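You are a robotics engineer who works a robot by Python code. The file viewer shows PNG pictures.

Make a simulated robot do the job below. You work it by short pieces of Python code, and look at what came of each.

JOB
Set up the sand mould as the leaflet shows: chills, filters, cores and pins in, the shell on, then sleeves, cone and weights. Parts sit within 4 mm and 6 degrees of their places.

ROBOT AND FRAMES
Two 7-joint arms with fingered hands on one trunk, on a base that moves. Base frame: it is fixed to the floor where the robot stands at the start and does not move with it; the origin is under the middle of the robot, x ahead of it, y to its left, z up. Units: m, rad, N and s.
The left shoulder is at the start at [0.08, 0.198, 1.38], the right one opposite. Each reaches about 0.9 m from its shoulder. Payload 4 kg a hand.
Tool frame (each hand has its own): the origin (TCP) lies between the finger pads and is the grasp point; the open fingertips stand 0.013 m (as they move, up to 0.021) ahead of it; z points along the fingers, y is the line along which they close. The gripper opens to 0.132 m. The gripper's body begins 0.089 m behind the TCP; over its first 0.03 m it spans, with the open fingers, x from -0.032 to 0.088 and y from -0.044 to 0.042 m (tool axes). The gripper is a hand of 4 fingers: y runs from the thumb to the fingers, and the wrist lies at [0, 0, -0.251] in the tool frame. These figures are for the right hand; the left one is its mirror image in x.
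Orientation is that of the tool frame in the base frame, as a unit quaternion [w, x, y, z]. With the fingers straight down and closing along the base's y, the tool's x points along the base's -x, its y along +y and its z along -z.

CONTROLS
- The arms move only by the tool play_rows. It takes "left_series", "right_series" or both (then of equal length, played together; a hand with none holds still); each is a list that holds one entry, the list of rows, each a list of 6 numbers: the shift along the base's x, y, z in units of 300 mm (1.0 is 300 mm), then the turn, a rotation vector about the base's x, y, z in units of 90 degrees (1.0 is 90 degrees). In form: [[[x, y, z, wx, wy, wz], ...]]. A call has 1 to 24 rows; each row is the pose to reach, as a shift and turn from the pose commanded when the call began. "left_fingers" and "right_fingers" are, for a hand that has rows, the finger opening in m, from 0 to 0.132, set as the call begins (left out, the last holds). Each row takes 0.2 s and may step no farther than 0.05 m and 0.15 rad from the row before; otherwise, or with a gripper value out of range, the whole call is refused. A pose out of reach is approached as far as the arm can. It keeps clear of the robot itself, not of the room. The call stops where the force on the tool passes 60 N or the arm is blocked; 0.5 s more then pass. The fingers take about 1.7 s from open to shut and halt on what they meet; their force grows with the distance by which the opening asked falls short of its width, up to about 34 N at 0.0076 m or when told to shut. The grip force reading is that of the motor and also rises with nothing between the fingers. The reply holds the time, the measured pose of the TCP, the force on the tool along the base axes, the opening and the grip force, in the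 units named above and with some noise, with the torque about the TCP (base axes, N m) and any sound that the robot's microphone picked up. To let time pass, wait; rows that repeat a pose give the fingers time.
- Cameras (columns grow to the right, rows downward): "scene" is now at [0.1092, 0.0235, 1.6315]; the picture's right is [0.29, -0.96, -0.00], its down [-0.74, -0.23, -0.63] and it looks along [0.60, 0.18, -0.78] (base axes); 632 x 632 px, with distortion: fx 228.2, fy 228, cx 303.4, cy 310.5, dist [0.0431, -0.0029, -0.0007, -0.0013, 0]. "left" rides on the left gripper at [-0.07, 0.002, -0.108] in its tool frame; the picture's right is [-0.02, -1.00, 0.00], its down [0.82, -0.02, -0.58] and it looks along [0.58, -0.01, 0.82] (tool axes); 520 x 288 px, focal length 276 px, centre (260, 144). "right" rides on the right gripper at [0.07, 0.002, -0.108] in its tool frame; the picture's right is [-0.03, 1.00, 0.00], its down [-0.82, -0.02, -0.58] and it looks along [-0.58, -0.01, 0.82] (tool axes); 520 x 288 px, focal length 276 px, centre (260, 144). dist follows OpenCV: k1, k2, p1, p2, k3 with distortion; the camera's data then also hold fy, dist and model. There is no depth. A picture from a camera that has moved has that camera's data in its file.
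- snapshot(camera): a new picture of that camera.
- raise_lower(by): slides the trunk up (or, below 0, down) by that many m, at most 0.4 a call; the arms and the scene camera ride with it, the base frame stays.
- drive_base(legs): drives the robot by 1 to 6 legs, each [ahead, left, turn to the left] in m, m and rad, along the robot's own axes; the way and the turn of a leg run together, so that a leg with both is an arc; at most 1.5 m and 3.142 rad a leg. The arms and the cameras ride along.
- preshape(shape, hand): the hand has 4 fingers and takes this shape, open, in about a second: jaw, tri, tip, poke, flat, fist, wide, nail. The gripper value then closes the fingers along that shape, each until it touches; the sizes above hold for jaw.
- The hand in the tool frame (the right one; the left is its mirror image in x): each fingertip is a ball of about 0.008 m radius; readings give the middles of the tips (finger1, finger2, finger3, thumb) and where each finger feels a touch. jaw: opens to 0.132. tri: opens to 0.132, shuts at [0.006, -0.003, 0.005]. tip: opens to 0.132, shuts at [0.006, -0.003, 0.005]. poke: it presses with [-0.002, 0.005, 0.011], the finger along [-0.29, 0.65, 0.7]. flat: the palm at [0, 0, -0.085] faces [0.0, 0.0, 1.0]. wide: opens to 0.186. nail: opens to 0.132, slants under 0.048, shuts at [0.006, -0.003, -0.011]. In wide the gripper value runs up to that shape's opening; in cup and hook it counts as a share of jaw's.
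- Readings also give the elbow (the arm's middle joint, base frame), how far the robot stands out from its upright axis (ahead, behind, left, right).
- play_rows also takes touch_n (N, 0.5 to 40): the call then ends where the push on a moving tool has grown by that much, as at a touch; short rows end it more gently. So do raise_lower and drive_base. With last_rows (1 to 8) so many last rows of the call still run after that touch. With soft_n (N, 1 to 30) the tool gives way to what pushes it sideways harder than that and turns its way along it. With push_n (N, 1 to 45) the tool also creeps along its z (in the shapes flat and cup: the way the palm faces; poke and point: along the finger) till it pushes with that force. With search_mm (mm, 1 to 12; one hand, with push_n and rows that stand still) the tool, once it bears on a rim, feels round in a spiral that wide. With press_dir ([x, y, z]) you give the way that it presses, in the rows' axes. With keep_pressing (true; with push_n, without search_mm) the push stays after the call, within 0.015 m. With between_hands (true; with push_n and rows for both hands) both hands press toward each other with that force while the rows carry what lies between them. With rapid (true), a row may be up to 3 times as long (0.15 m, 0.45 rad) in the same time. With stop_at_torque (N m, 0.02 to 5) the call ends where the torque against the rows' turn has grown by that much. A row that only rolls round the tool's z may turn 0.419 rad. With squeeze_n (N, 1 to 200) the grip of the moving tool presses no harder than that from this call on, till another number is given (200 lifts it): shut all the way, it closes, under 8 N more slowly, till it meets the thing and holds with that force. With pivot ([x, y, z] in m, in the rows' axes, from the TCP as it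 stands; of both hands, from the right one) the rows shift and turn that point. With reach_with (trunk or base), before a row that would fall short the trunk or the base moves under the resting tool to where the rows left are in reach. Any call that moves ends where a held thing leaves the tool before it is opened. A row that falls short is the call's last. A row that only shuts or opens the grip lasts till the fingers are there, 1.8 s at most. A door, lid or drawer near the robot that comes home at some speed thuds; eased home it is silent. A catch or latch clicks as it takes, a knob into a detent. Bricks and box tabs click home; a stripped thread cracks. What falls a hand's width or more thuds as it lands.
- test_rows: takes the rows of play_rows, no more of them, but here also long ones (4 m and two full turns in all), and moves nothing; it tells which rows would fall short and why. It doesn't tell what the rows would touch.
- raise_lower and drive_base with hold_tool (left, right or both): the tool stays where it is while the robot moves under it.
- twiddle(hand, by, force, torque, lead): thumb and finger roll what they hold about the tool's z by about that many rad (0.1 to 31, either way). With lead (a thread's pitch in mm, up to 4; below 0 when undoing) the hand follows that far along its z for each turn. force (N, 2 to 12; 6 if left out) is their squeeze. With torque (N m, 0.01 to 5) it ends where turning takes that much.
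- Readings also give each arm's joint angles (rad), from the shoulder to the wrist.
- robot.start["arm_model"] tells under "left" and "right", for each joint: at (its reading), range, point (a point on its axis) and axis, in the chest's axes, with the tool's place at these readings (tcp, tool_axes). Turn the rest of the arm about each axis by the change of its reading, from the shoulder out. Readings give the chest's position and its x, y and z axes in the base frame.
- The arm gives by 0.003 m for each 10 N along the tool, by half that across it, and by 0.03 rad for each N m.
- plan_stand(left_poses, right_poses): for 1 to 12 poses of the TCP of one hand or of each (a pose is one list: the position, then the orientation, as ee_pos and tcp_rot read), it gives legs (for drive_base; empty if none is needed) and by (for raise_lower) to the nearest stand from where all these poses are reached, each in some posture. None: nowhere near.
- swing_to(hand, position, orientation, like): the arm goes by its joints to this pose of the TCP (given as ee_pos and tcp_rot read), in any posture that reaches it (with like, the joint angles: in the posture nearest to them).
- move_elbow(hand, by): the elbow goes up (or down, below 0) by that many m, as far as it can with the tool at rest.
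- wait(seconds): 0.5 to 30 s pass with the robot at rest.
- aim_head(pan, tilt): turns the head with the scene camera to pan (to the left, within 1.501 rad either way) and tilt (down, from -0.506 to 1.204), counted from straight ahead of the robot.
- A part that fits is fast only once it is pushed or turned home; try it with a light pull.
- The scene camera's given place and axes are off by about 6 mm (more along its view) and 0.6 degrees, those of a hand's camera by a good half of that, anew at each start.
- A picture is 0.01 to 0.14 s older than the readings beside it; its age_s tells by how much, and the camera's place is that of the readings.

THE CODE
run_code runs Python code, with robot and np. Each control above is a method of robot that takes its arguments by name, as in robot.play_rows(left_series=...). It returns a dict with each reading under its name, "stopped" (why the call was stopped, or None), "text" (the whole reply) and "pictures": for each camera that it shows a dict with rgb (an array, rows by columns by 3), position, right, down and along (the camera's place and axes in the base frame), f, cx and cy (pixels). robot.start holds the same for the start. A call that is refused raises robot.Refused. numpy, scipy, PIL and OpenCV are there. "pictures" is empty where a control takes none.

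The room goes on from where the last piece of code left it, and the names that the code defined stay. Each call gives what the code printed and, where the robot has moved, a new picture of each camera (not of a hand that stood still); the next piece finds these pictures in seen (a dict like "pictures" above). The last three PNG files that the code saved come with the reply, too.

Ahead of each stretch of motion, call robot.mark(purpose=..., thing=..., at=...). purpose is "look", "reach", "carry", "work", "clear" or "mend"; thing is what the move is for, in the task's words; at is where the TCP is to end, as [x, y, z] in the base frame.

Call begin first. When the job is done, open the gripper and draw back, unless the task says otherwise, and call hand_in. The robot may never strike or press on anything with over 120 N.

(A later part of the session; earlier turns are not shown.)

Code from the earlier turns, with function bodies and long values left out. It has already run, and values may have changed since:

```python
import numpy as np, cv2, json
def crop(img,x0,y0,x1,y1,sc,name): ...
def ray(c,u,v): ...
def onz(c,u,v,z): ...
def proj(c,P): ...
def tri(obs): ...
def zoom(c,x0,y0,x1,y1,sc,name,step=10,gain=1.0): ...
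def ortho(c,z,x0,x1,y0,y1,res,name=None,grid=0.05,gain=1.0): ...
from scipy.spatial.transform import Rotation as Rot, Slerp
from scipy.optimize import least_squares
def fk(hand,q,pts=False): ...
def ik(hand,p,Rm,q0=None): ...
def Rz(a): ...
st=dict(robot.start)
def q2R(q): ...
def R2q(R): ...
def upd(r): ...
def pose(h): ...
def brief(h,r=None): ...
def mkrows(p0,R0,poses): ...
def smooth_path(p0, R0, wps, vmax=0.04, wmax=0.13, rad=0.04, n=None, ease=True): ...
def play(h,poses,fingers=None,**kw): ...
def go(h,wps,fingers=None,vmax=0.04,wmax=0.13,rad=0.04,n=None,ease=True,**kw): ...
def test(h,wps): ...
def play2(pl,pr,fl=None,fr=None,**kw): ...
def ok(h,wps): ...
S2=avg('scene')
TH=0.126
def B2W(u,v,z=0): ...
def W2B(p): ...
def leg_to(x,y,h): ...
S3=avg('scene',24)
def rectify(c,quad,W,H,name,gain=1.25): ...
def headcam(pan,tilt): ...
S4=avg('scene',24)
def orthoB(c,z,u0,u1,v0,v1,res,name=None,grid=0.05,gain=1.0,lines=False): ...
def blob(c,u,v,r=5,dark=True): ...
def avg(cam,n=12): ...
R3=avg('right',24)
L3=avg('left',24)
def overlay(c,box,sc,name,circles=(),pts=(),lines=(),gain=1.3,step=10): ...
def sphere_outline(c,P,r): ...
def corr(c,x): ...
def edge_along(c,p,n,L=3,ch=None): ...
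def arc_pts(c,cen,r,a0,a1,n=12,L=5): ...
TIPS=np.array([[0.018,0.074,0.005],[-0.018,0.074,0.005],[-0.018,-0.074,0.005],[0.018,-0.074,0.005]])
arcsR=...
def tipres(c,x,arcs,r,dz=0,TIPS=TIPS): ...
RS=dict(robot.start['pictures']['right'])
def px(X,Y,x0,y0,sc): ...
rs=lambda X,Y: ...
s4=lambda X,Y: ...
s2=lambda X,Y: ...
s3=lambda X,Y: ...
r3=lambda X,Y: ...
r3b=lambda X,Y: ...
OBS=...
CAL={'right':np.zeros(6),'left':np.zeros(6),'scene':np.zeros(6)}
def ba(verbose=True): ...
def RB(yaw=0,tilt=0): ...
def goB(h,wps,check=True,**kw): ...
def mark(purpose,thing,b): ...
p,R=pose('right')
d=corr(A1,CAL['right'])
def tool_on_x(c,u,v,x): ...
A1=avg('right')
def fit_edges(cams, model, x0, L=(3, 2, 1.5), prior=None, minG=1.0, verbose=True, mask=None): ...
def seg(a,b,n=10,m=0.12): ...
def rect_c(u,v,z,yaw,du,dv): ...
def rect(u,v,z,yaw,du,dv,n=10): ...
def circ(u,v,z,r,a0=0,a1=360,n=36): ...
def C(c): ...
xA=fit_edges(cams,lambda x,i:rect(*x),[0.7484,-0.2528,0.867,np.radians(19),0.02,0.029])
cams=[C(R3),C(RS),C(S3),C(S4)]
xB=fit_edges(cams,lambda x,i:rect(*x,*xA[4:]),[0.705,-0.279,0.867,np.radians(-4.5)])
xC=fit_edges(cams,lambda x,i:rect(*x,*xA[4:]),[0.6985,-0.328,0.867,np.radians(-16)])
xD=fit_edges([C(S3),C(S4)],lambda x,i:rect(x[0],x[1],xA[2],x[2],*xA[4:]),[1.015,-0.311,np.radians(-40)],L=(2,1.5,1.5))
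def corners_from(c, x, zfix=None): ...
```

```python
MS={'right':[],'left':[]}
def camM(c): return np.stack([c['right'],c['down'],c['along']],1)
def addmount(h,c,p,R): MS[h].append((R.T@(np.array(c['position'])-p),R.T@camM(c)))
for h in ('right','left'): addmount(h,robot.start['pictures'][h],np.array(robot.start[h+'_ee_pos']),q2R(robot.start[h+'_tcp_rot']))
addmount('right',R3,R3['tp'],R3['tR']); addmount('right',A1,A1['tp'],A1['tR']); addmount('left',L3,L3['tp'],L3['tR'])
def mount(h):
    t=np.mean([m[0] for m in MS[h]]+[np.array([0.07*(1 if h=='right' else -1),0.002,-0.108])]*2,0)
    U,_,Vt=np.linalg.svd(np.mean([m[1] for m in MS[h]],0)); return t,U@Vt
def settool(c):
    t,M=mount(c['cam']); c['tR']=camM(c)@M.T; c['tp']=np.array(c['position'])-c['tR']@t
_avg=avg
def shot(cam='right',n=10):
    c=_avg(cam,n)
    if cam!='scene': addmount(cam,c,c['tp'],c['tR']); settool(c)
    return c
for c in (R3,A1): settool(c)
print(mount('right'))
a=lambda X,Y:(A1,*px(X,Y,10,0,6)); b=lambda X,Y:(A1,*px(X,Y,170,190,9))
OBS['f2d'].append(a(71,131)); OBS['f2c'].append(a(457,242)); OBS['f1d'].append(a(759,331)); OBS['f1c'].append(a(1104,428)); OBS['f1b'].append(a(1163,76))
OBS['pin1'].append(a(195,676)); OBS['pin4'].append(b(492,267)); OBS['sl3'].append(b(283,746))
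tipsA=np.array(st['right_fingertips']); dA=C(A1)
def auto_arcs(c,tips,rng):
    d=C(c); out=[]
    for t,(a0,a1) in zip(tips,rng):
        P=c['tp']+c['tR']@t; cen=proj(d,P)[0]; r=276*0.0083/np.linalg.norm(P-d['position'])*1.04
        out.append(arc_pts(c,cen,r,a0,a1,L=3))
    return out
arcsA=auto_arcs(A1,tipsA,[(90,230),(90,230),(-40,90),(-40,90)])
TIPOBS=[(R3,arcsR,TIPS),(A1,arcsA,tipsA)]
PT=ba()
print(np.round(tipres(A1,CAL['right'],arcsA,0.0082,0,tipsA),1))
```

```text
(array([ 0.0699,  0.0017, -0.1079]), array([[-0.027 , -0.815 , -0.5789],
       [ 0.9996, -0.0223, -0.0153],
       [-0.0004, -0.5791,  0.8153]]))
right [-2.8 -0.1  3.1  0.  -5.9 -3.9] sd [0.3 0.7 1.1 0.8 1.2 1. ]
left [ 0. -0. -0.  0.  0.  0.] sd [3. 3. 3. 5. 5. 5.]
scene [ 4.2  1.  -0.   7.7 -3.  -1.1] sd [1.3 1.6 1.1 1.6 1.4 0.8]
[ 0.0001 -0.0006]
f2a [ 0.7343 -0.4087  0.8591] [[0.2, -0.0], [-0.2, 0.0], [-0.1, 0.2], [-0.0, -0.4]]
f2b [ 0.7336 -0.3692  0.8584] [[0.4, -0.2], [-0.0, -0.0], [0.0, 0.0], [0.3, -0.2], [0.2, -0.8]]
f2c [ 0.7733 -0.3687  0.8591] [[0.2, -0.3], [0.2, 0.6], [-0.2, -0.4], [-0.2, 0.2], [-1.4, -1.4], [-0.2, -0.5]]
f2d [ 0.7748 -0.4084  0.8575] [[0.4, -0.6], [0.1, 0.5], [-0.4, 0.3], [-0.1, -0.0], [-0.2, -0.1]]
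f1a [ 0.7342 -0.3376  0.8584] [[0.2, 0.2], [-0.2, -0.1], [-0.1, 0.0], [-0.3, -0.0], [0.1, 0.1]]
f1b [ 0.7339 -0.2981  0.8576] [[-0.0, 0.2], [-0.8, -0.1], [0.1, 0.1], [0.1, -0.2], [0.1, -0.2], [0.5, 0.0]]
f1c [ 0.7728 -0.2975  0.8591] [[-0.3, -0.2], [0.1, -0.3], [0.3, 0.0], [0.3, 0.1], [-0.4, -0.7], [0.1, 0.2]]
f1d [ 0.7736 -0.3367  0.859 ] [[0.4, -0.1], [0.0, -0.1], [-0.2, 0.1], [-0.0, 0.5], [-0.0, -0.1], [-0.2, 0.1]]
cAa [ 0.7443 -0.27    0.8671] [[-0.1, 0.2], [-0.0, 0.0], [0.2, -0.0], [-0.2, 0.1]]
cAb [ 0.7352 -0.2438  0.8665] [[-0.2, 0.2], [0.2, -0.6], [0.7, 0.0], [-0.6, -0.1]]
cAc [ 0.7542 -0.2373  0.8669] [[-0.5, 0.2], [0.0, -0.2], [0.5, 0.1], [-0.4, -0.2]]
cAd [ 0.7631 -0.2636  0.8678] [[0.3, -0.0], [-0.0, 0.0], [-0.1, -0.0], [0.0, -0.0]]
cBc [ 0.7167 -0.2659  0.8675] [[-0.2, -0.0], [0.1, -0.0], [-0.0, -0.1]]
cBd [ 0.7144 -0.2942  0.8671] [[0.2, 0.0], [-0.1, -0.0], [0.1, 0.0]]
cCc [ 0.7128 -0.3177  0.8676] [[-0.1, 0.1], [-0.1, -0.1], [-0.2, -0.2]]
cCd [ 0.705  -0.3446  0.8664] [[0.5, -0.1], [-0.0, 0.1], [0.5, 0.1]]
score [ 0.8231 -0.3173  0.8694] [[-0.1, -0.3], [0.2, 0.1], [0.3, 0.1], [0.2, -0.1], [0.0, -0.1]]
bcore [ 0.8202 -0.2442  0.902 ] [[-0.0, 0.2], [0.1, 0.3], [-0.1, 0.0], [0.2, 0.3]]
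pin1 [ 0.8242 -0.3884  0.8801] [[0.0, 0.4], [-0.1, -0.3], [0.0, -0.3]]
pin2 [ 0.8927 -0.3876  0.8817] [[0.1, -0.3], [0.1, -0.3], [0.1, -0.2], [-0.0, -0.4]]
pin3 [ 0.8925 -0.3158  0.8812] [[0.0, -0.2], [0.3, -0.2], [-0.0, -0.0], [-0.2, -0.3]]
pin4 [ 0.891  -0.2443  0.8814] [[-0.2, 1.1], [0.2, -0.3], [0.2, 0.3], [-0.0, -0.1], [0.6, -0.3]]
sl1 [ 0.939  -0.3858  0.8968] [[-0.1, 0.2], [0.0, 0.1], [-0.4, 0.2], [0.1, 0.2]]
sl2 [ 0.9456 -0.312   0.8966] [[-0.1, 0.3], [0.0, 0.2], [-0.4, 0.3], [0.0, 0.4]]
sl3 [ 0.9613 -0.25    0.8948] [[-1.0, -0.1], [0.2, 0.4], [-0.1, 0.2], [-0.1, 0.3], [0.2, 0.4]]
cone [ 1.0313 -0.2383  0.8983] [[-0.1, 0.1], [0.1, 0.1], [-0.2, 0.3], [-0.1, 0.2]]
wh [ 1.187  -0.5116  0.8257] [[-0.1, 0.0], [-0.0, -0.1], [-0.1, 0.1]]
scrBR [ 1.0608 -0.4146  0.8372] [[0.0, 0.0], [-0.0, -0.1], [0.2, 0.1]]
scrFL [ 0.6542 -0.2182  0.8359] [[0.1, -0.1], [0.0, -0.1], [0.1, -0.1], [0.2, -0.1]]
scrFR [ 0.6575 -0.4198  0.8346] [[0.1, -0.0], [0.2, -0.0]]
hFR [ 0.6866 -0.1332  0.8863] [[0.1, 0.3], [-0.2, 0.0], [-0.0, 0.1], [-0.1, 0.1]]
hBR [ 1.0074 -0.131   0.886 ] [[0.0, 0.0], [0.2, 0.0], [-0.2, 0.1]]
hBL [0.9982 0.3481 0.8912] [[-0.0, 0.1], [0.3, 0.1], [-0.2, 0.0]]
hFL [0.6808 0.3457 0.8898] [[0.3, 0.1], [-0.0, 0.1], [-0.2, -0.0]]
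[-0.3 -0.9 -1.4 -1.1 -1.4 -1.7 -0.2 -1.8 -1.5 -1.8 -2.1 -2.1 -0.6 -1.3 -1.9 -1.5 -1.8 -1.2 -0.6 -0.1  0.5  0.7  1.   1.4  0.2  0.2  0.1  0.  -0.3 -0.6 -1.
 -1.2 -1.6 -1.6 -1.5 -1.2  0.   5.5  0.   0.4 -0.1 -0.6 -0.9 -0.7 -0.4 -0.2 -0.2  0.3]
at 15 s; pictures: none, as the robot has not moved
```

```python
cams=[C(A1),C(R3),C(RS)]
xA=fit_edges(cams,lambda x,i:rect(*x),[0.7484,-0.2538,0.867,np.radians(19),0.02,0.028]); print(xA,np.degrees(xA[3]))
def boxbottom(x,zb):
    Cc=rect_c(x[0],x[1],zb,x[3],x[4],x[5]); return [seg(Cc[0],Cc[1])]
print('tray z',fit_edges(cams,lambda y,i:boxbottom(xA,y[0]),[0.838]))
def sil(c,u,v,r,z0,z1,n=10):
    o=W2B(c['position']); d=np.array([u-o[0],v-o[1]]); D=np.linalg.norm(d); a=np.arctan2(d[1],d[0]); b=np.pi/2+np.arcsin(min(r/D,1))
    return [seg(B2W(u+r*np.cos(a+s*b),v+r*np.sin(a+s*b),z0),B2W(u+r*np.cos(a+s*b),v+r*np.sin(a+s*b),z1),n) for s in (1,-1)]
def near_arc(c,u,v,z,r,w=70,n=16):
    o=W2B(c['position']); a=np.degrees(np.arctan2(o[1]-v,o[0]-u)); return circ(u,v,z,r,a-w,a+w,n)
def far_arc(c,u,v,z,r,w=70,n=16):
    o=W2B(c['position']); a=np.degrees(np.arctan2(o[1]-v,o[0]-u))+180; return circ(u,v,z,r,a-w,a+w,n)
cams=[C(A1),C(R3)]
xBC=fit_edges(cams,lambda x,i:sil(cams[i],x[0],x[1],x[2],0.845,0.895)+[near_arc(cams[i],x[0],x[1],x[3],x[2])],[0.82,-0.244,0.025,0.838]); print('big core',xBC)
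overlay(C(A1),(190,80,310,220),7,'a.png',lines=sil(C(A1),xBC[0],xBC[1],xBC[2],0.838,0.902)+[circ(xBC[0],xBC[1],0.902,xBC[2]-0.003),circ(xBC[0],xBC[1],xBC[3],xBC[2])],gain=1.0)
cams=[C(S3),C(S4),C(S2)]
PK={}
for n,(u,v,du,dv) in dict(cBL=(0.999,0.125,0.025,0.033),cBR=(0.998,0.028,0.025,0.033),cFR=(0.823,0.05,0.025,0.033),cFL=(0.808,0.188,0.025,0.033),fR=(0.694,0.028,0.044,0.044),fL=(0.692,0.188,0.044,0.044)).items():
    x=fit_edges(cams,lambda x,i:rect(x[0],x[1],0.888,-0.008,x[2],x[3]),[u,v,du,dv],L=(2,1.5,1.2)); PK[n]=x; print(n,x)
orthoB(C(S4),0.888,0.6,1.08,-0.2,0.42,0.0005,'b.png',gain=1.3,lines=True)
d=C(A1)
for n,u,v,x in [('f1 dip',385,87,0.027),('f1 pip',470,130,0.028)]: print(n,tool_on_x(d,u,v,x))
zoom(A1,0,0,520,288,3,'c.png',step=20,gain=1.8);
```

```text
n 120 med|res| 0.21 out 2
[ 0.7491 -0.2538  0.8676  0.338   0.0202  0.0275] 19.36648098916024
  n 30 med|res| 0.15 out 1
tray z [0.8368]
  n 72 med|res| 0.15 out 2
big core [ 0.8209 -0.2458  0.0244  0.8394]
  n 120 med|res| 0.12 out 0
cBL [1.0019 0.1226 0.0267 0.0342]
  n 120 med|res| 0.15 out 0
cBR [1.0004 0.0264 0.0268 0.0363]
  n 120 med|res| 0.12 out 0
cFR [0.8231 0.0481 0.0262 0.0342]
  n 120 med|res| 0.11 out 0
cFL [0.809  0.1854 0.0265 0.0341]
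  n 120 med|res| 0.17 out 2
fR [0.6945 0.027  0.0445 0.0443]
  n 120 med|res| 0.16 out 4
fL [0.6928 0.1862 0.0446 0.044 ]
f1 dip [ 0.027   0.0413 -0.014 ]
f1 pip [ 0.028   0.0522 -0.0442]
at 15 s; pictures: a.png, b.png, c.png
```

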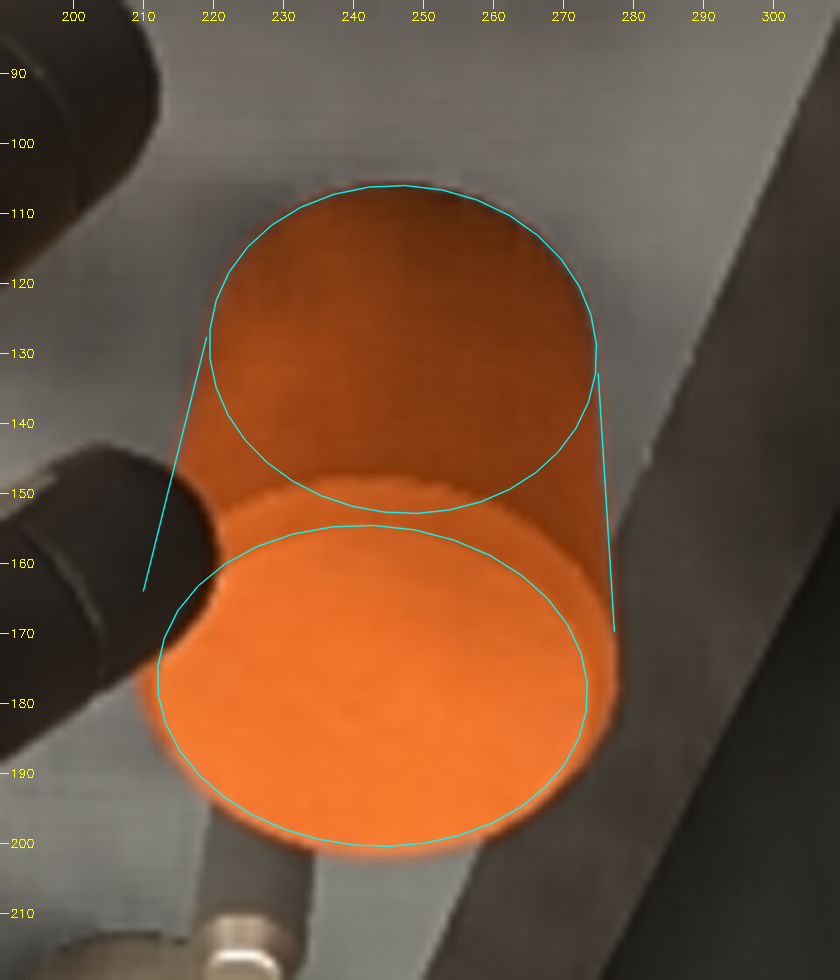

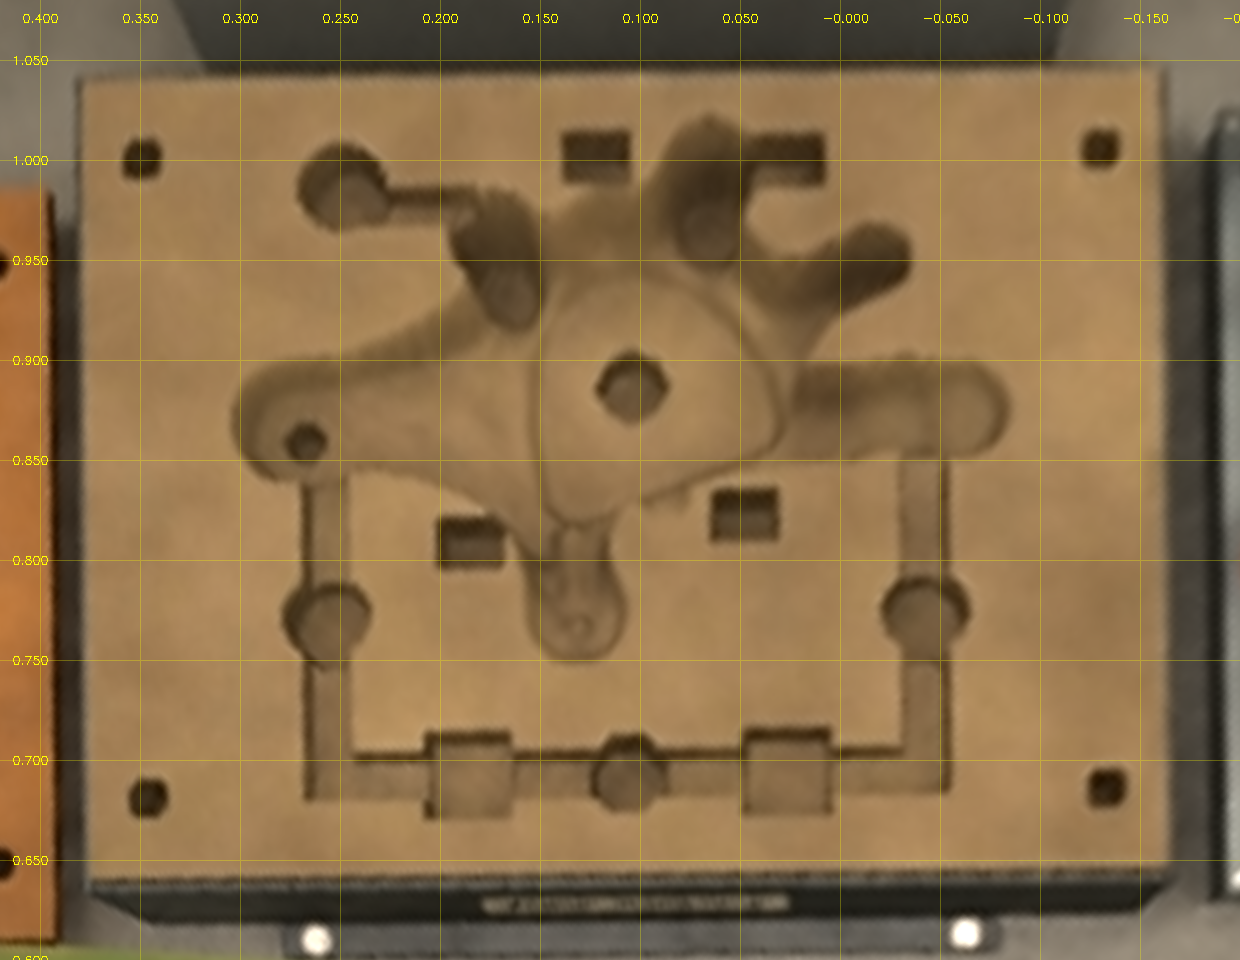

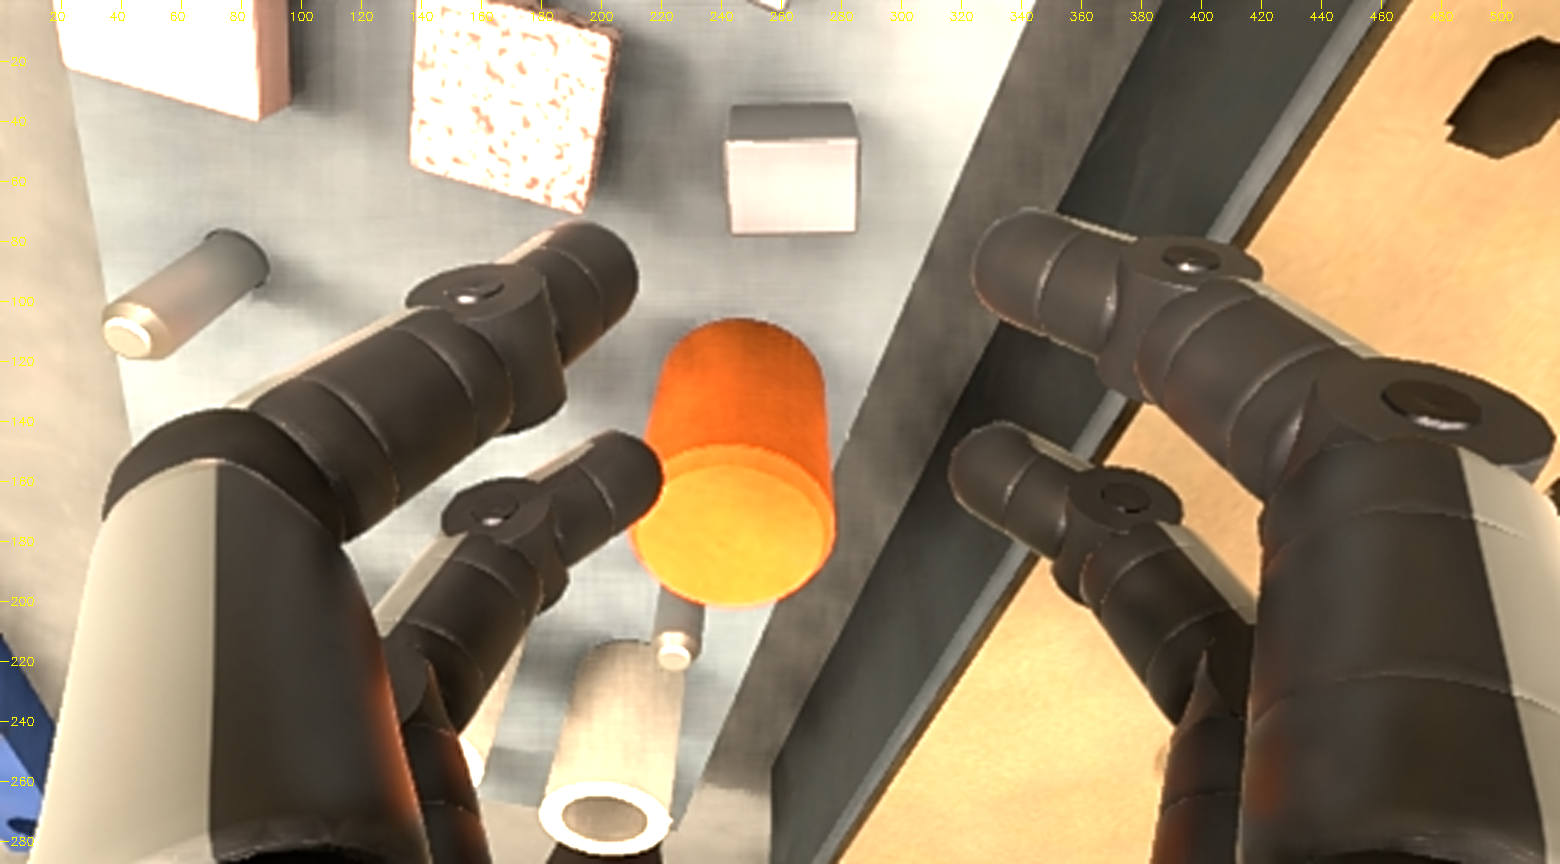

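```python
ZT=0.837; ZM=0.888
OB={'A':('box',0.7491,-0.2538,19.4,0.02,0.028,0.8675),'B':('box',0.7052,-0.2795,-4.7,0.02,0.028,0.8675),'C':('box',0.699,-0.3287,-16.2,0.02,0.028,0.8675),'D':('box',1.023,-0.316,-37,0.02,0.028,0.8675),
'f1':('box',0.7535,-0.3175,0.5,0.04,0.04,0.8587),'f2':('box',0.754,-0.3887,0.5,0.04,0.04,0.8587),
'sc':('cyl',0.823,-0.3173,0.011,0.8695),'bc':('cyl',0.8209,-0.2455,0.025,0.902),
'p1':('cyl',0.8242,-0.3884,0.007,0.881),'p2':('cyl',0.8927,-0.3876,0.007,0.881),'p3':('cyl',0.8925,-0.3158,0.007,0.881),'p4':('cyl',0.891,-0.2443,0.007,0.881),
's1':('cyl',0.939,-0.3858,0.02,0.8965),'s2':('cyl',0.9456,-0.312,0.02,0.8965),'s3':('cyl',0.9607,-0.2495,0.02,0.8965),'cone':('cyl',1.031,-0.2383,0.026,0.8985),
'mould':('box',0.842,0.107,0,0.405,0.545,ZM),'tray':('box',0.857,-0.318,0,0.425,0.22,ZT)}
def sdf(o,P):
    if o[0]=='box':
        a=np.radians(o[3]); d=P[:,:2]-o[1:3]; x=d@[np.cos(a),np.sin(a)]; y=d@[-np.sin(a),np.cos(a)]
        q=np.stack([np.abs(x)-o[4]/2,np.abs(y)-o[5]/2,P[:,2]-o[6]],1)
    else: q=np.stack([np.linalg.norm(P[:,:2]-o[1:3],axis=1)-o[3],P[:,2]-o[4]],1)
    return np.linalg.norm(np.clip(q,0,None),axis=1)+np.minimum(q.max(1),0)
def handpts(op,sx=1):
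    w=op/2+0.008; pts=[];rs=[]
    ch=[(w,0.005,0.0085),(w+0.013-0.3*(w-0.032),-0.014,0.0105),(0.055+0.45*(w-0.032),-0.044,0.013),(0.04,-0.09,0.014)]
    for x in (0.018,-0.018):
        for s in (1,-1):
            for a,b in zip(ch[:-1],ch[1:]):
                for t in np.linspace(0,1,7):
                    y,z,r=np.array(a)*(1-t)+np.array(b)*t; pts.append((x,s*y,z)); rs.append(r)
    for x in (-0.02,0.02,0.07):
        for y in (-0.025,0.025): pts.append((x*sx,y,-0.11)); rs.append(0.022)
    return np.array(pts),np.array(rs)
def clear(b,R,op,skip=(),top=4):
    P,rs=handpts(op); W=B2W(*b)+P@R.T; Bp=np.array([W2B(w) for w in W])
    d={k:float((sdf(o,Bp)-rs).min()) for k,o in OB.items() if k not in skip}
    return [(k,round(v*1000,1)) for k,v in sorted(d.items(),key=lambda a:a[1])[:top]]
def tcp_for(b,R,pt): return W2B(B2W(*b)-R@np.array(pt))
NEAR=(0.018,0,0.005); FAR=(-0.018,0,0.005)
for tilt in (0,10,15,20):
    R=RB(19.4,tilt); b=tcp_for((0.7491-0.001,-0.2541,0.8615),R,NEAR)
    print(tilt,R[:,2],b,clear(b,R,0.044),clear(b,R,0.02,('A',)),clear(b,R,0.0,('A',)),ok('right',[(B2W(*b),R)])[0])
```

```text
0 [ 0.  0. -1.] [ 0.7651 -0.2481  0.8665] [('bc', 4.7), ('f1', 5.0), ('A', 7.5), ('tray', 16.0)] [('bc', 2.0), ('f1', 12.1), ('tray', 16.0), ('mould', 24.6)] [('bc', 1.1), ('tray', 16.0), ('f1', 17.0), ('B', 26.3)] True
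10 [ 0.1552  0.0778 -0.9848] [ 0.764  -0.2485  0.8695] [('f1', 4.6), ('bc', 5.2), ('A', 7.5), ('tray', 16.0)] [('bc', 2.6), ('f1', 11.5), ('tray', 16.0), ('mould', 29.4)] [('bc', 3.0), ('tray', 16.0), ('f1', 16.1), ('B', 26.2)] True
15 [ 0.2314  0.116  -0.9659] [ 0.7633 -0.2488  0.871 ] [('f1', 4.4), ('bc', 5.8), ('A', 7.5), ('tray', 16.0)] [('bc', 3.3), ('f1', 11.1), ('tray', 16.0), ('B', 29.5)] [('bc', 4.0), ('f1', 15.5), ('tray', 16.0), ('B', 26.0)] True
20 [ 0.3058  0.1532 -0.9397] [ 0.7624 -0.249   0.8724] [('f1', 4.2), ('bc', 6.7), ('A', 7.5), ('tray', 16.0)] [('bc', 4.2), ('f1', 10.6), ('tray', 16.0), ('B', 29.2)] [('bc', 5.0), ('f1', 14.8), ('tray', 16.0), ('B', 25.6)] True
at 15 s; pictures: scene
```

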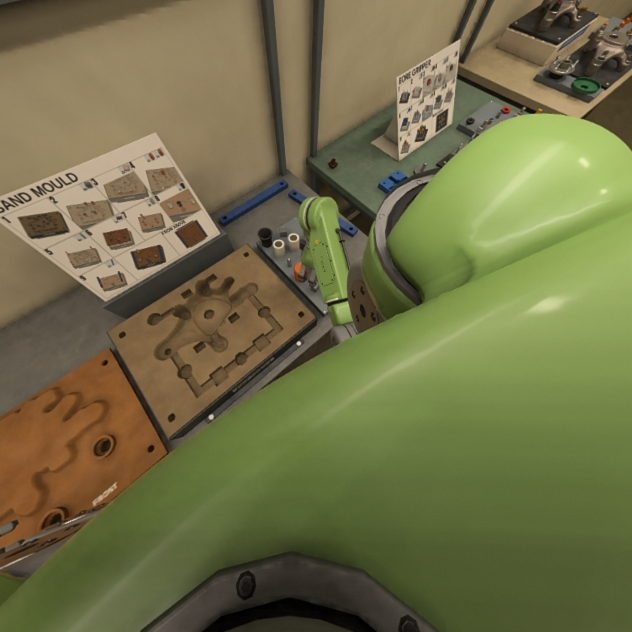

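```python
def path_clear(h,wps,op,skip=(),**kw):
    ps=smooth_path(*pose(h),[(B2W(*w[0]),w[1]) for w in wps],n=40,**kw); best={}
    for p,R in ps:
        for k,v in clear(W2B(p),R,op,skip,20): best[k]=min(best.get(k,1e9),v)
    return sorted(best.items(),key=lambda a:a[1])[:4]
Rg=RB(19.4,20); gA=tcp_for((0.7484,-0.2540,0.8615),Rg,NEAR)
pre=W2B(B2W(*gA)-Rg[:,2]*0.03)
w=[(pre,Rg),(gA,Rg)]
print(path_clear('right',w,0.044))
mark('reach','first chill',gA)
r=goB('right',w,fingers=0.043,vmax=0.016,wmax=0.1)
A2=shot(); print(W2B(A2['tp']),gA,st['right_fingertips'])
overlay(C(A2),(140,0,400,200),5,'a.png',lines=rect(*xA),gain=1.2);
```

```text
[('f1', 4.2), ('bc', 6.4), ('A', 7.5), ('tray', 16.0)]
right t 16.7 p [ 0.7867 -0.1513  0.8719] z [ 0.309   0.1562 -0.9382] yaw 26.7 F [-0.7, -0.5, 0.2] T [-0.02, 0.07, 0.0] w 0.0431 gf 0.1 stop None
  bench [ 0.7615 -0.249   0.8719]
[ 0.762  -0.2497  0.8722] [ 0.7627 -0.2489  0.8724] [[0.0181, 0.0295, 0.0047], [-0.0177, 0.0298, 0.0045], [-0.0178, -0.029, 0.0049], [0.0174, -0.029, 0.0053]]
at 17 s; pictures: scene, right, a.png
```

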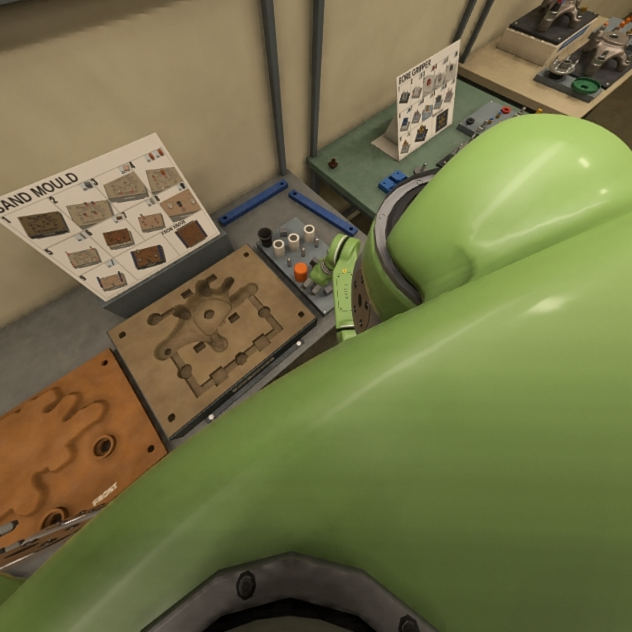

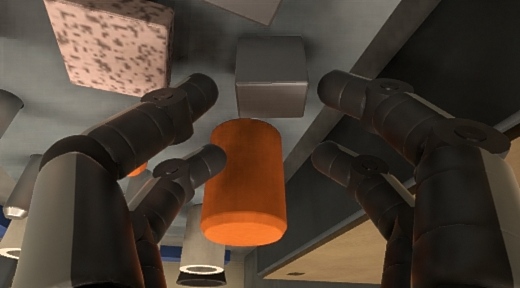

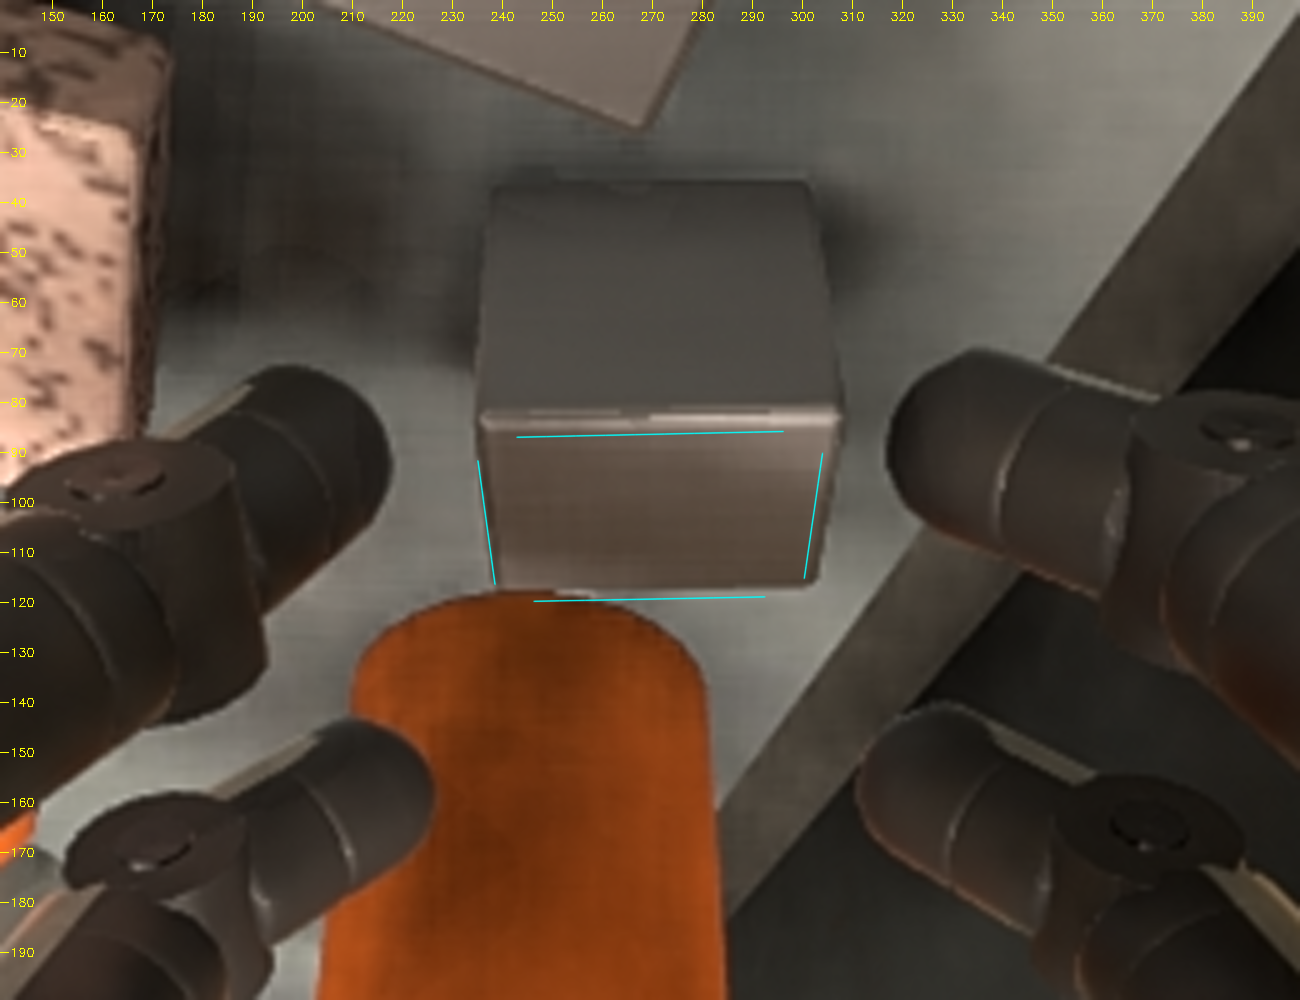

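```python
a=lambda X,Y:(A2,*px(X,Y,140,0,5))
OBS['cAa'].append(a(479,416)); OBS['cAb'].append(a(842,411)); OBS['cAc'].append(a(818,584))
OBS['cBc'].append(a(644,130))
OBS['cAbotL']=[a(492,183),(A1,*px(190,122,220,20,8)),r3b(748,410),]
OBS['cAbotR']=[a(810,181),(A1,*px(508,113,220,20,8)),r3b(1010,313),rs(1108,505)]
OBS['hBR'].append((A2,*blob(A2,295,274,10)))
tips2=np.array(st['right_fingertips']); arcs2=auto_arcs(A2,tips2,[(90,230),(90,230),(-40,90),(-40,90)])
TIPOBS.append((A2,arcs2,tips2))
VIEW={}
def ba(verbose=True,show=None):
    keys=list(OBS); P0=np.array([tri([(C(c),u,v) for c,u,v in OBS[k]])[0] for k in keys]); cams=['right','left','scene']
    views={}
    for k in keys:
        for c,u,v in OBS[k]: views.setdefault(id(c),c)
    vid=list(views); nv=len(vid)
    def un(x): return {c:x[6*i:6*i+6] for i,c in enumerate(cams)},x[18:20],dict(zip(vid,x[20:20+6*nv].reshape(-1,6))),x[20+6*nv:].reshape(-1,3)
    byv={i:[(j,u,v) for j,k in enumerate(keys) for c,u,v in OBS[k] if id(c)==i] for i in vid}
    byv={i:(np.array([a[0] for a in l]),np.array([a[1:] for a in l])) for i,l in byv.items()}
    TR=[]
    for c,arcs,tp in TIPOBS:
        M=camM(c)
        rays=np.array([M.T@ray(c,u,v) for A in arcs for u,v in A]); Ps=np.array([t for t,A in zip(tp,arcs) for _ in A])
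        TR.append((c['cam'],rays,(c['tp']+Ps@c['tR'].T-c['position'])@M,M.T@c['tR'][:,2]))
    def f(x,det=False):
        Cc,ex,V,P=un(x); r=[]; D={}
        for i in vid:
            c=views[i]; d=corr(c,Cc[c['cam']]+V[i]); e=proj(d,P[byv[i][0]])-byv[i][1]; r.append(e.ravel()/0.4)
            r.append(V[i]/np.array([0.0004]*3+[0.001]*3))
            if det:
                for j,ee in zip(byv[i][0],e): D.setdefault(keys[j],[]).append(np.round(ee,1).tolist())
        if det: return D
        for cam,rays,Ps,zz in TR:
            x6=Cc[cam]; Q=Ps+zz*ex[1]-x6[:3]; Dn=np.linalg.norm(Q,axis=1); rr=rays@Rot.from_rotvec(x6[3:]).as_matrix().T
            r.append((np.arccos((rr*Q).sum(1)/Dn)-np.arcsin((0.008+ex[0])/Dn))*276/3.0)
        for c in cams:
            s=2 if c=='scene' else 1
            r.append(Cc[c]/np.array([0.003*s]*3+[0.005*s]*3))
        r.append(ex/np.array([0.0005,0.001]))
        return np.concatenate(r)
    s=least_squares(f,np.r_[CAL['right'],CAL['left'],CAL['scene'],0,0,np.zeros(6*nv),P0.ravel()],loss='soft_l1',x_scale=0.001,max_nfev=30)
    Cc,ex,V,P=un(s.x); CAL.update(Cc); D=f(s.x,True)
    sd=np.sqrt(np.diag(np.linalg.inv(s.jac.T@s.jac)))
    for i,c in enumerate(cams): print(c,np.round(Cc[c]*1000,1),'sd',np.round(sd[6*i:6*i+6]*1000,1))
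    print(ex)
    if verbose:
        for k,p in zip(keys,P):
            if show is None or any(k.startswith(s_) for s_ in show): print(k,W2B(p),D[k])
        for i in vid: print(views[i]['cam'],np.round(V[i]*1000,1),end='; ')
    return dict(zip(keys,P))
PT=ba(show=['cA','h','cB'])
```

```text
right [-3.   0.   3.7  3.9 -3.6 -2. ] sd [0.4 0.7 1.  1.9 2.1 2.1]
left [-0.  0. -0. -0. -0.  0.] sd [3. 3. 3. 5. 5. 5.]
scene [ 4.5  1.2  1.5  7.1 -3.5 -0.1] sd [1.9 2.2 1.8 2.3 2.2 1.9]
[0.0001 0.0001]
cAa [ 0.7441 -0.2695  0.8646] [[-0.1, -0.0], [-0.4, -0.0], [-0.1, 0.0], [-0.4, -0.1], [0.4, 0.1]]
cAb [ 0.7347 -0.2428  0.865 ] [[0.1, 0.3], [-0.0, -0.3], [0.1, -0.6], [0.5, 0.0], [-0.2, -0.0]]
cAc [ 0.7537 -0.2361  0.8655] [[-0.1, 0.4], [0.4, -0.3], [-0.1, -0.2], [0.4, 0.1], [-0.6, -0.1]]
cAd [ 0.7631 -0.2628  0.8655] [[0.5, -0.0], [0.2, -0.0], [-0.2, -0.0], [-0.4, -0.0]]
cBc [ 0.7164 -0.2656  0.8658] [[-0.4, 0.0], [-0.2, 0.0], [0.1, -0.0], [0.2, 0.0]]
cBd [ 0.7141 -0.2937  0.865 ] [[0.2, -0.0], [-0.0, 0.0], [0.1, 0.1]]
hFR [ 0.6865 -0.1327  0.885 ] [[-0.1, 0.2], [-0.1, 0.0], [-0.0, 0.2], [-0.0, 0.1]]
hBR [ 1.0035 -0.131   0.8916] [[1.0, -0.1], [0.3, -0.6], [0.0, -0.3], [0.3, -0.2]]
hBL [0.9989 0.3485 0.8895] [[0.3, 0.0], [-0.1, 0.0], [-0.1, 0.1]]
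hFL [0.6812 0.3461 0.8885] [[0.0, 0.1], [0.2, 0.1], [-0.2, 0.0]]
cAbotL [ 0.7443 -0.2698  0.8338] [[-0.2, -0.5], [0.1, 0.1], [-0.0, 0.1]]
cAbotR [ 0.7345 -0.2425  0.8349] [[-0.0, 0.2], [-0.0, -0.2], [0.1, 0.2], [-0.1, -0.1]]
right [-0.   0.1  0.  -0.   0.1  0.5]; right [-0.4 -0.1 -0.1 -0.2 -0.4 -0.7]; scene [ 0.   0.   0.1 -0.1 -0.   0.1]; scene [0.  0.  0.  0.1 0.2 0. ]; scene [-0.  -0.  -0.1  0.1 -0.3 -0.1]; right [ 0.7  0.  -0.5 -0.   0.2  0.4]; right [-0.  -0.2  0.8  0.4  0.1 -0.3];
at 17 s; pictures: none, as the robot has not moved
```

```python
ZT=0.835
def cur(h='right'):
    # the tool's pose without the readings' noise, from the hand camera's data
    c=dict(robot.snapshot(camera=h)['pictures'][h]); c['cam']=h; settool(c); return c['tp'],c['tR']
def pose(h):
    return cur(h)
print(pose('right')[0],st['right_ee_pos'])
gA=tcp_for((0.7487,-0.2528,0.859),Rg,NEAR)
p=B2W(*gA)
r=play('right',[(p,Rg)]*3,fingers=0.018,squeeze_n=16); print(r['text'])
A3=shot(); print(W2B(A3['tp']),gA)
```

```text
[ 0.7874 -0.152   0.8722] [0.7867, -0.1513, 0.8719]
t: 18.4
left_ee_pos: [0.5488, 0.715, 1.0608]
left_tcp_rot: [0.0, 0.996, 0.092, -0.001]
left_force: [0.1, 0.0, 0.8]
left_mean force: [0.04, 0.14, 0.11]
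left_ft_torque: [0.01, 0.03, 0.02]
left_gripper_width: 0.1319
left_finger_force: 0.0
left_shape: jaw
left_fingertips: [[-0.0184, 0.0737, 0.0048], [0.0181, 0.0738, 0.0053], [0.0179, -0.0741, 0.0052], [-0.0178, -0.074, 0.0051]]
left_joint angles: [1.155, -0.367, 1.585, 0.848, 1.312, -2.88, -1.353]
left_elbow: [0.4658, 0.4401, 1.2007]
right_ee_pos: [0.7888, -0.1494, 0.8704]
right_tcp_rot: [0.17, -0.222, 0.959, 0.041]
right_force: [0.1, -0.3, 0.3]
right_mean force: [0.04, -0.17, -0.02]
right_ft_torque: [0.01, -0.01, -0.02]
right_gripper_width: 0.0238
right_finger_force: 16.3
right_shape: tip
right_fingertips: [[0.0182, 0.0196, 0.0057], [-0.0178, 0.0051, -0.0006], [-0.0182, -0.0064, 0.0005], [0.0181, -0.0202, 0.0039]]
right_touch: [[0.0182, 0.0155, 0.0048], -, -, [0.0179, -0.0149, 0.0038]]
right_joint angles: [0.644, -0.637, 0.77, 1.628, 2.826, 1.894, 0.014]
right_elbow: [0.4447, -0.0373, 1.0821]
right joints allow a turn about the tool's z of: [2.967, -2.269]
trunk travel left (down, up): [-0.79, 0.05]
robot x, y, heading: [0.3799, 0.1271, 0.122]
stands out: [0.408, 0.275, 0.645, 0.41]
chest position: [0.3791, 0.1302, 1.3797]
chest axes: [[0.9924, 0.1232, -0.0009], [-0.1232, 0.9924, -0.0006], [0.0008, 0.0007, 1.0]]
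head pan, tilt: [-0.7, 1.19]
[ 0.7644 -0.2483  0.8704] [ 0.763  -0.2477  0.8699]
at 18 s; pictures: scene, right
```

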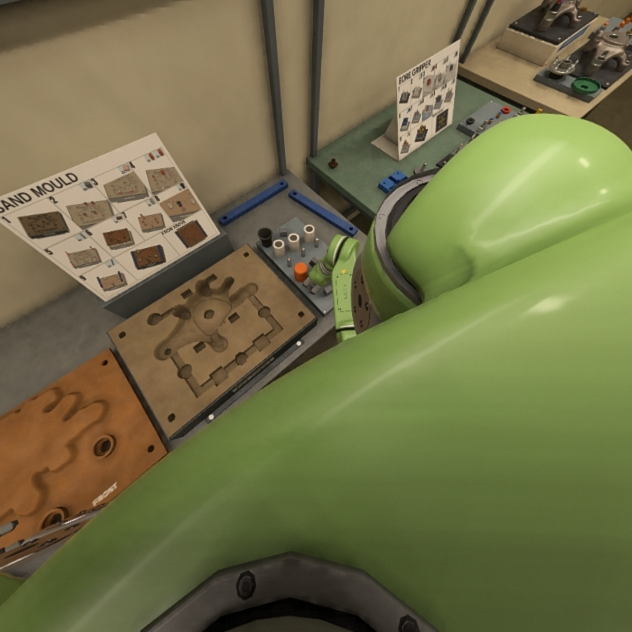

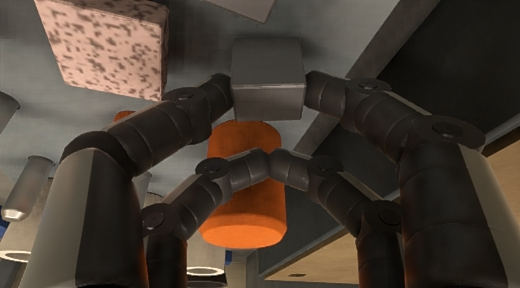

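```python
def virt(b,R,h='right'):
    t,M=mount(h); c=dict(A3 if h=='right' else L3); Mc=R@M; c['position']=B2W(*b)+R@t; c['right'],c['down'],c['along']=Mc.T; c['tp']=B2W(*b); c['tR']=R; return C(c)
Rp=RB(-0.45,20)
for du in (-0.01,-0.02,-0.03):
    b=tcp_for((1.002+du,0.075,0.935),Rp,NEAR); vc=virt(b,Rp)
    print(du,np.round(proj(vc,np.array(rect_c(1.002,0.1226,ZM,0,0.026,0.034)))).tolist(),np.round(proj(vc,np.array(rect_c(1.0,0.026,ZM,0,0.026,0.034)))).tolist())
b=tcp_for((0.985,0.075,0.935),Rp,NEAR)
up=W2B(pose('right')[0])+[-0.006,-0.002,0.085]
w=[(up,Rg),((0.86,-0.09,0.96),RB(8,20)),(b,Rp)]
print(path_clear('right',w,0.024,('A',),rad=0.03))
mark('carry','first chill to the rear left pocket',tcp_for((1.002,0.1226,0.897),Rp,NEAR))
r=goB('right',w,vmax=0.035,rad=0.03)
A4=shot(); print(st['right_fingertips'],st.get('right_touch'))
overlay(C(A4),(120,0,420,160),5,'a.png',lines=rect(*PK['cBL'][:2],ZM,-0.008,0.026,0.034)+rect(*PK['cBR'][:2],ZM,-0.008,0.026,0.034),gain=1.2);
```

```text
-0.01 [[325.0, 20.0], [392.0, 18.0], [376.0, 60.0], [318.0, 61.0]] [[138.0, 23.0], [203.0, 21.0], [212.0, 62.0], [155.0, 64.0]]
-0.02 [[322.0, 37.0], [385.0, 35.0], [371.0, 73.0], [316.0, 75.0]] [[145.0, 40.0], [207.0, 38.0], [215.0, 75.0], [161.0, 77.0]]
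-0.03 [[319.0, 53.0], [379.0, 51.0], [366.0, 85.0], [314.0, 87.0]] [[152.0, 56.0], [210.0, 54.0], [218.0, 87.0], [166.0, 89.0]]
[('bc', 3.0), ('f1', 13.9), ('tray', 21.0), ('B', 31.3)]
right t 22.2 p [0.9821 0.2009 0.9458] z [ 0.3408  0.0468 -0.939 ] yaw 6.9 F [-0.1, 0.1, -2.2] T [0.01, 0.03, 0.0] w 0.0241 gf 16.2 stop None
  bench [0.9996 0.0759 0.9458]
[[0.0182, 0.0196, 0.0057], [-0.0178, 0.0051, -0.0006], [-0.0182, -0.0064, 0.0005], [0.0181, -0.0202, 0.0039]] [[0.0177, 0.0146, 0.0052], None, None, [0.0185, -0.0149, 0.0046]]
at 22 s; pictures: scene, right, a.png
```

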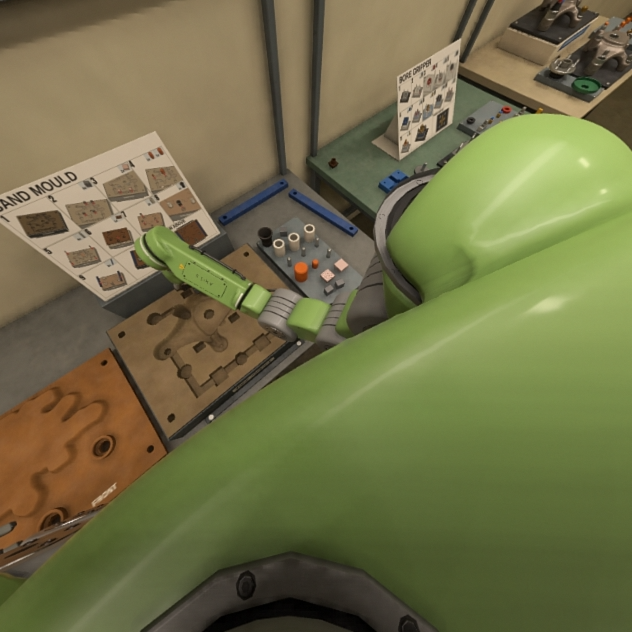

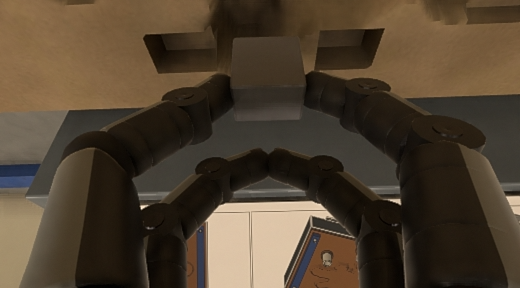

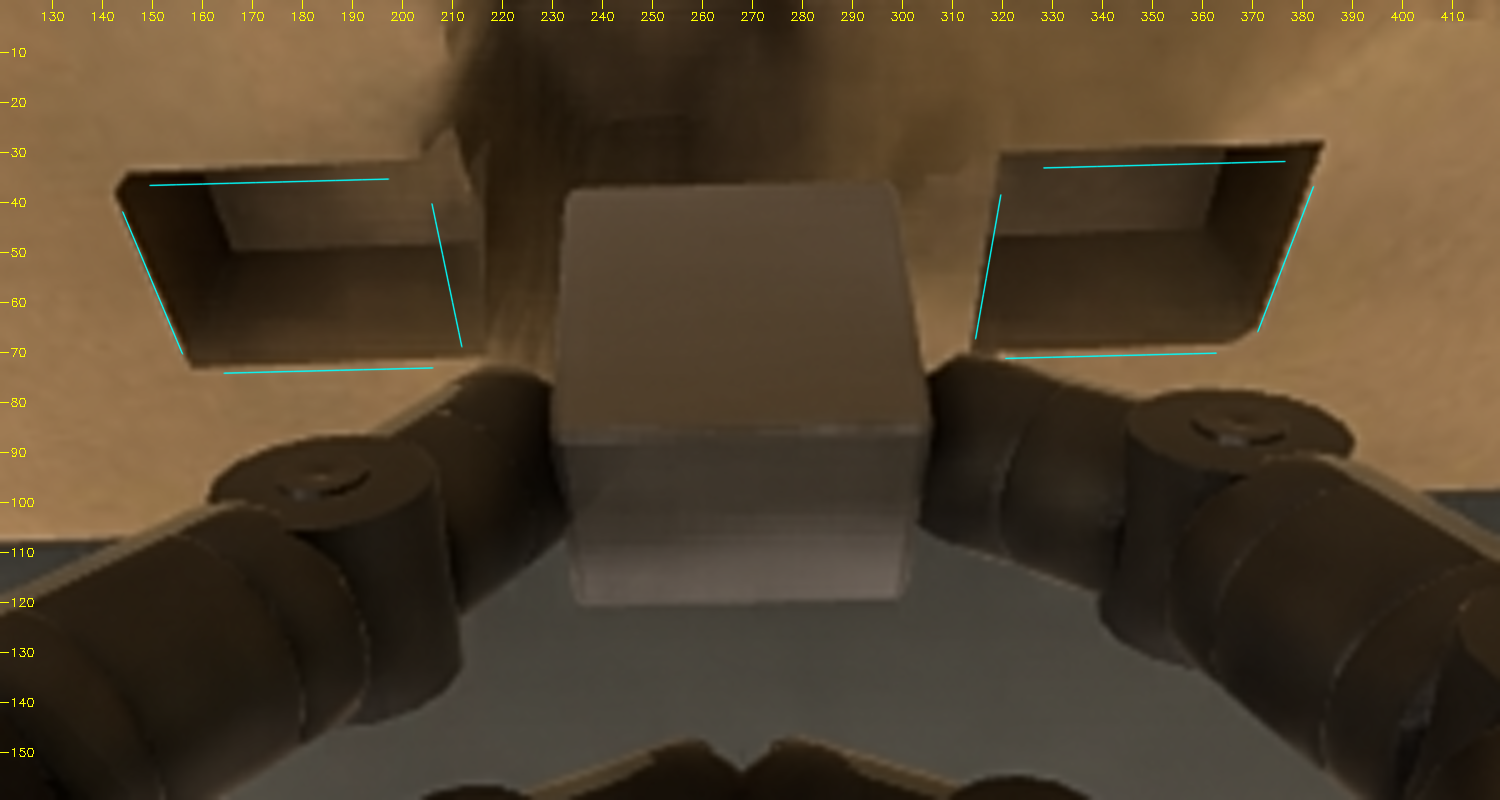

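```python
cams=[C(A4),C(S3),C(S4),C(S2)]
def m(x,i):
    r1=rect(x[0],x[1],x[4],-0.008,x[5],x[6]); r2=rect(x[2],x[3],x[4],-0.008,x[5],x[6])
    return r1+[r2[0],r2[2],r2[3]]
x=fit_edges(cams,m,[1.0,0.1226,0.998,0.0255,0.887,0.026,0.034],L=(3,2,1.2)); print(x)
for z in (0.884,0.886,0.888):
    y=fit_edges(cams[:1],lambda y,i:m([*y[:4],z,*y[4:]],i),[1.0,0.1226,0.998,0.0255,0.026,0.034],L=(3,2,1.2)); print(z,y)
def boxpose_edges(P,Rb,dims,which):
    du,dv,h=dims
    Cn=lambda a,b,c:P+Rb@np.array([a*du/2,b*dv/2,c*h/2])
    E={'tf':(Cn(-1,-1,1),Cn(-1,1,1)),'tb':(Cn(1,-1,1),Cn(1,1,1)),'tl':(Cn(-1,1,1),Cn(1,1,1)),'tr':(Cn(-1,-1,1),Cn(1,-1,1)),
       'bf':(Cn(-1,-1,-1),Cn(-1,1,-1)),'vl':(Cn(-1,1,-1),Cn(-1,1,1)),'vr':(Cn(-1,-1,-1),Cn(-1,-1,1))}
    return [seg(*E[k]) for k in which]
def inhand_box(c,Pw,Rw,dims,which=('tf','tb','tl','tr','bf','vl','vr'),L=(4,2.5,1.5),prior=(0.003,0.003,0.001,0.05,0.05,0.05),name='a.png'):
    d=C(c); mk=lambda x,i:boxpose_edges(Pw+x[:3],Rot.from_rotvec(x[3:]).as_matrix()@Rw,dims,which)
    x=fit_edges([d],mk,np.zeros(6),L=L,prior=prior,minG=0.3)
    P=Pw+x[:3]; Rb=Rot.from_rotvec(x[3:]).as_matrix()@Rw
    uv=proj(d,P)[0]; overlay(d,(uv[0]-70,uv[1]-70,uv[0]+70,uv[1]+70),6,name,lines=mk(x,0),gain=1.6)
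    print('  shift',x[:3]*1000,'rot deg',np.degrees(x[3:]))
    return c['tR'].T@(P-c['tp']),c['tR'].T@Rb
CH=(0.020,0.028,0.030)
def predict(cg,cn,b,yaw):
    pt=cg['tR'].T@(B2W(*b)-cg['tp']); Rt=cg['tR'].T@Rz(TH+np.radians(yaw)); return cn['tp']+cn['tR']@pt,cn['tR']@Rt
hp0,hR0=inhand_box(A3,B2W(0.7489,-0.2528,0.850),Rz(TH+np.radians(19.4)),CH,name='b.png')
hp,hR=inhand_box(A4,*predict(A3,A4,(0.7489,-0.2528,0.850),19.4),CH); print(hp0,hp)
```

```text
n 280 med|res| 0.15 out 0
[1.0016 0.1227 1.0002 0.026  0.8863 0.0272 0.0346]
  n 70 med|res| 0.16 out 0
0.884 [1.0033 0.1235 0.9992 0.0252 0.0275 0.0352]
  n 70 med|res| 0.18 out 0
0.886 [1.0019 0.1228 1.0004 0.0259 0.0273 0.0347]
  n 70 med|res| 0.18 out 0
0.888 [1.0004 0.1221 0.999  0.0266 0.0269 0.0342]
  n 70 med|res| 0.27 out 6
  shift [-3.0313 -2.7438  5.5597] rot deg [-2.4424  2.0557 -1.0568]
  n 70 med|res| 0.23 out 11
  shift [-2.5345 -1.5107  5.3196] rot deg [-0.867  -0.372  -1.4609]
[ 0.0239 -0.0004  0.007 ] [ 0.0228 -0.0004  0.0077]
at 22 s; pictures: b.png, a.png
```

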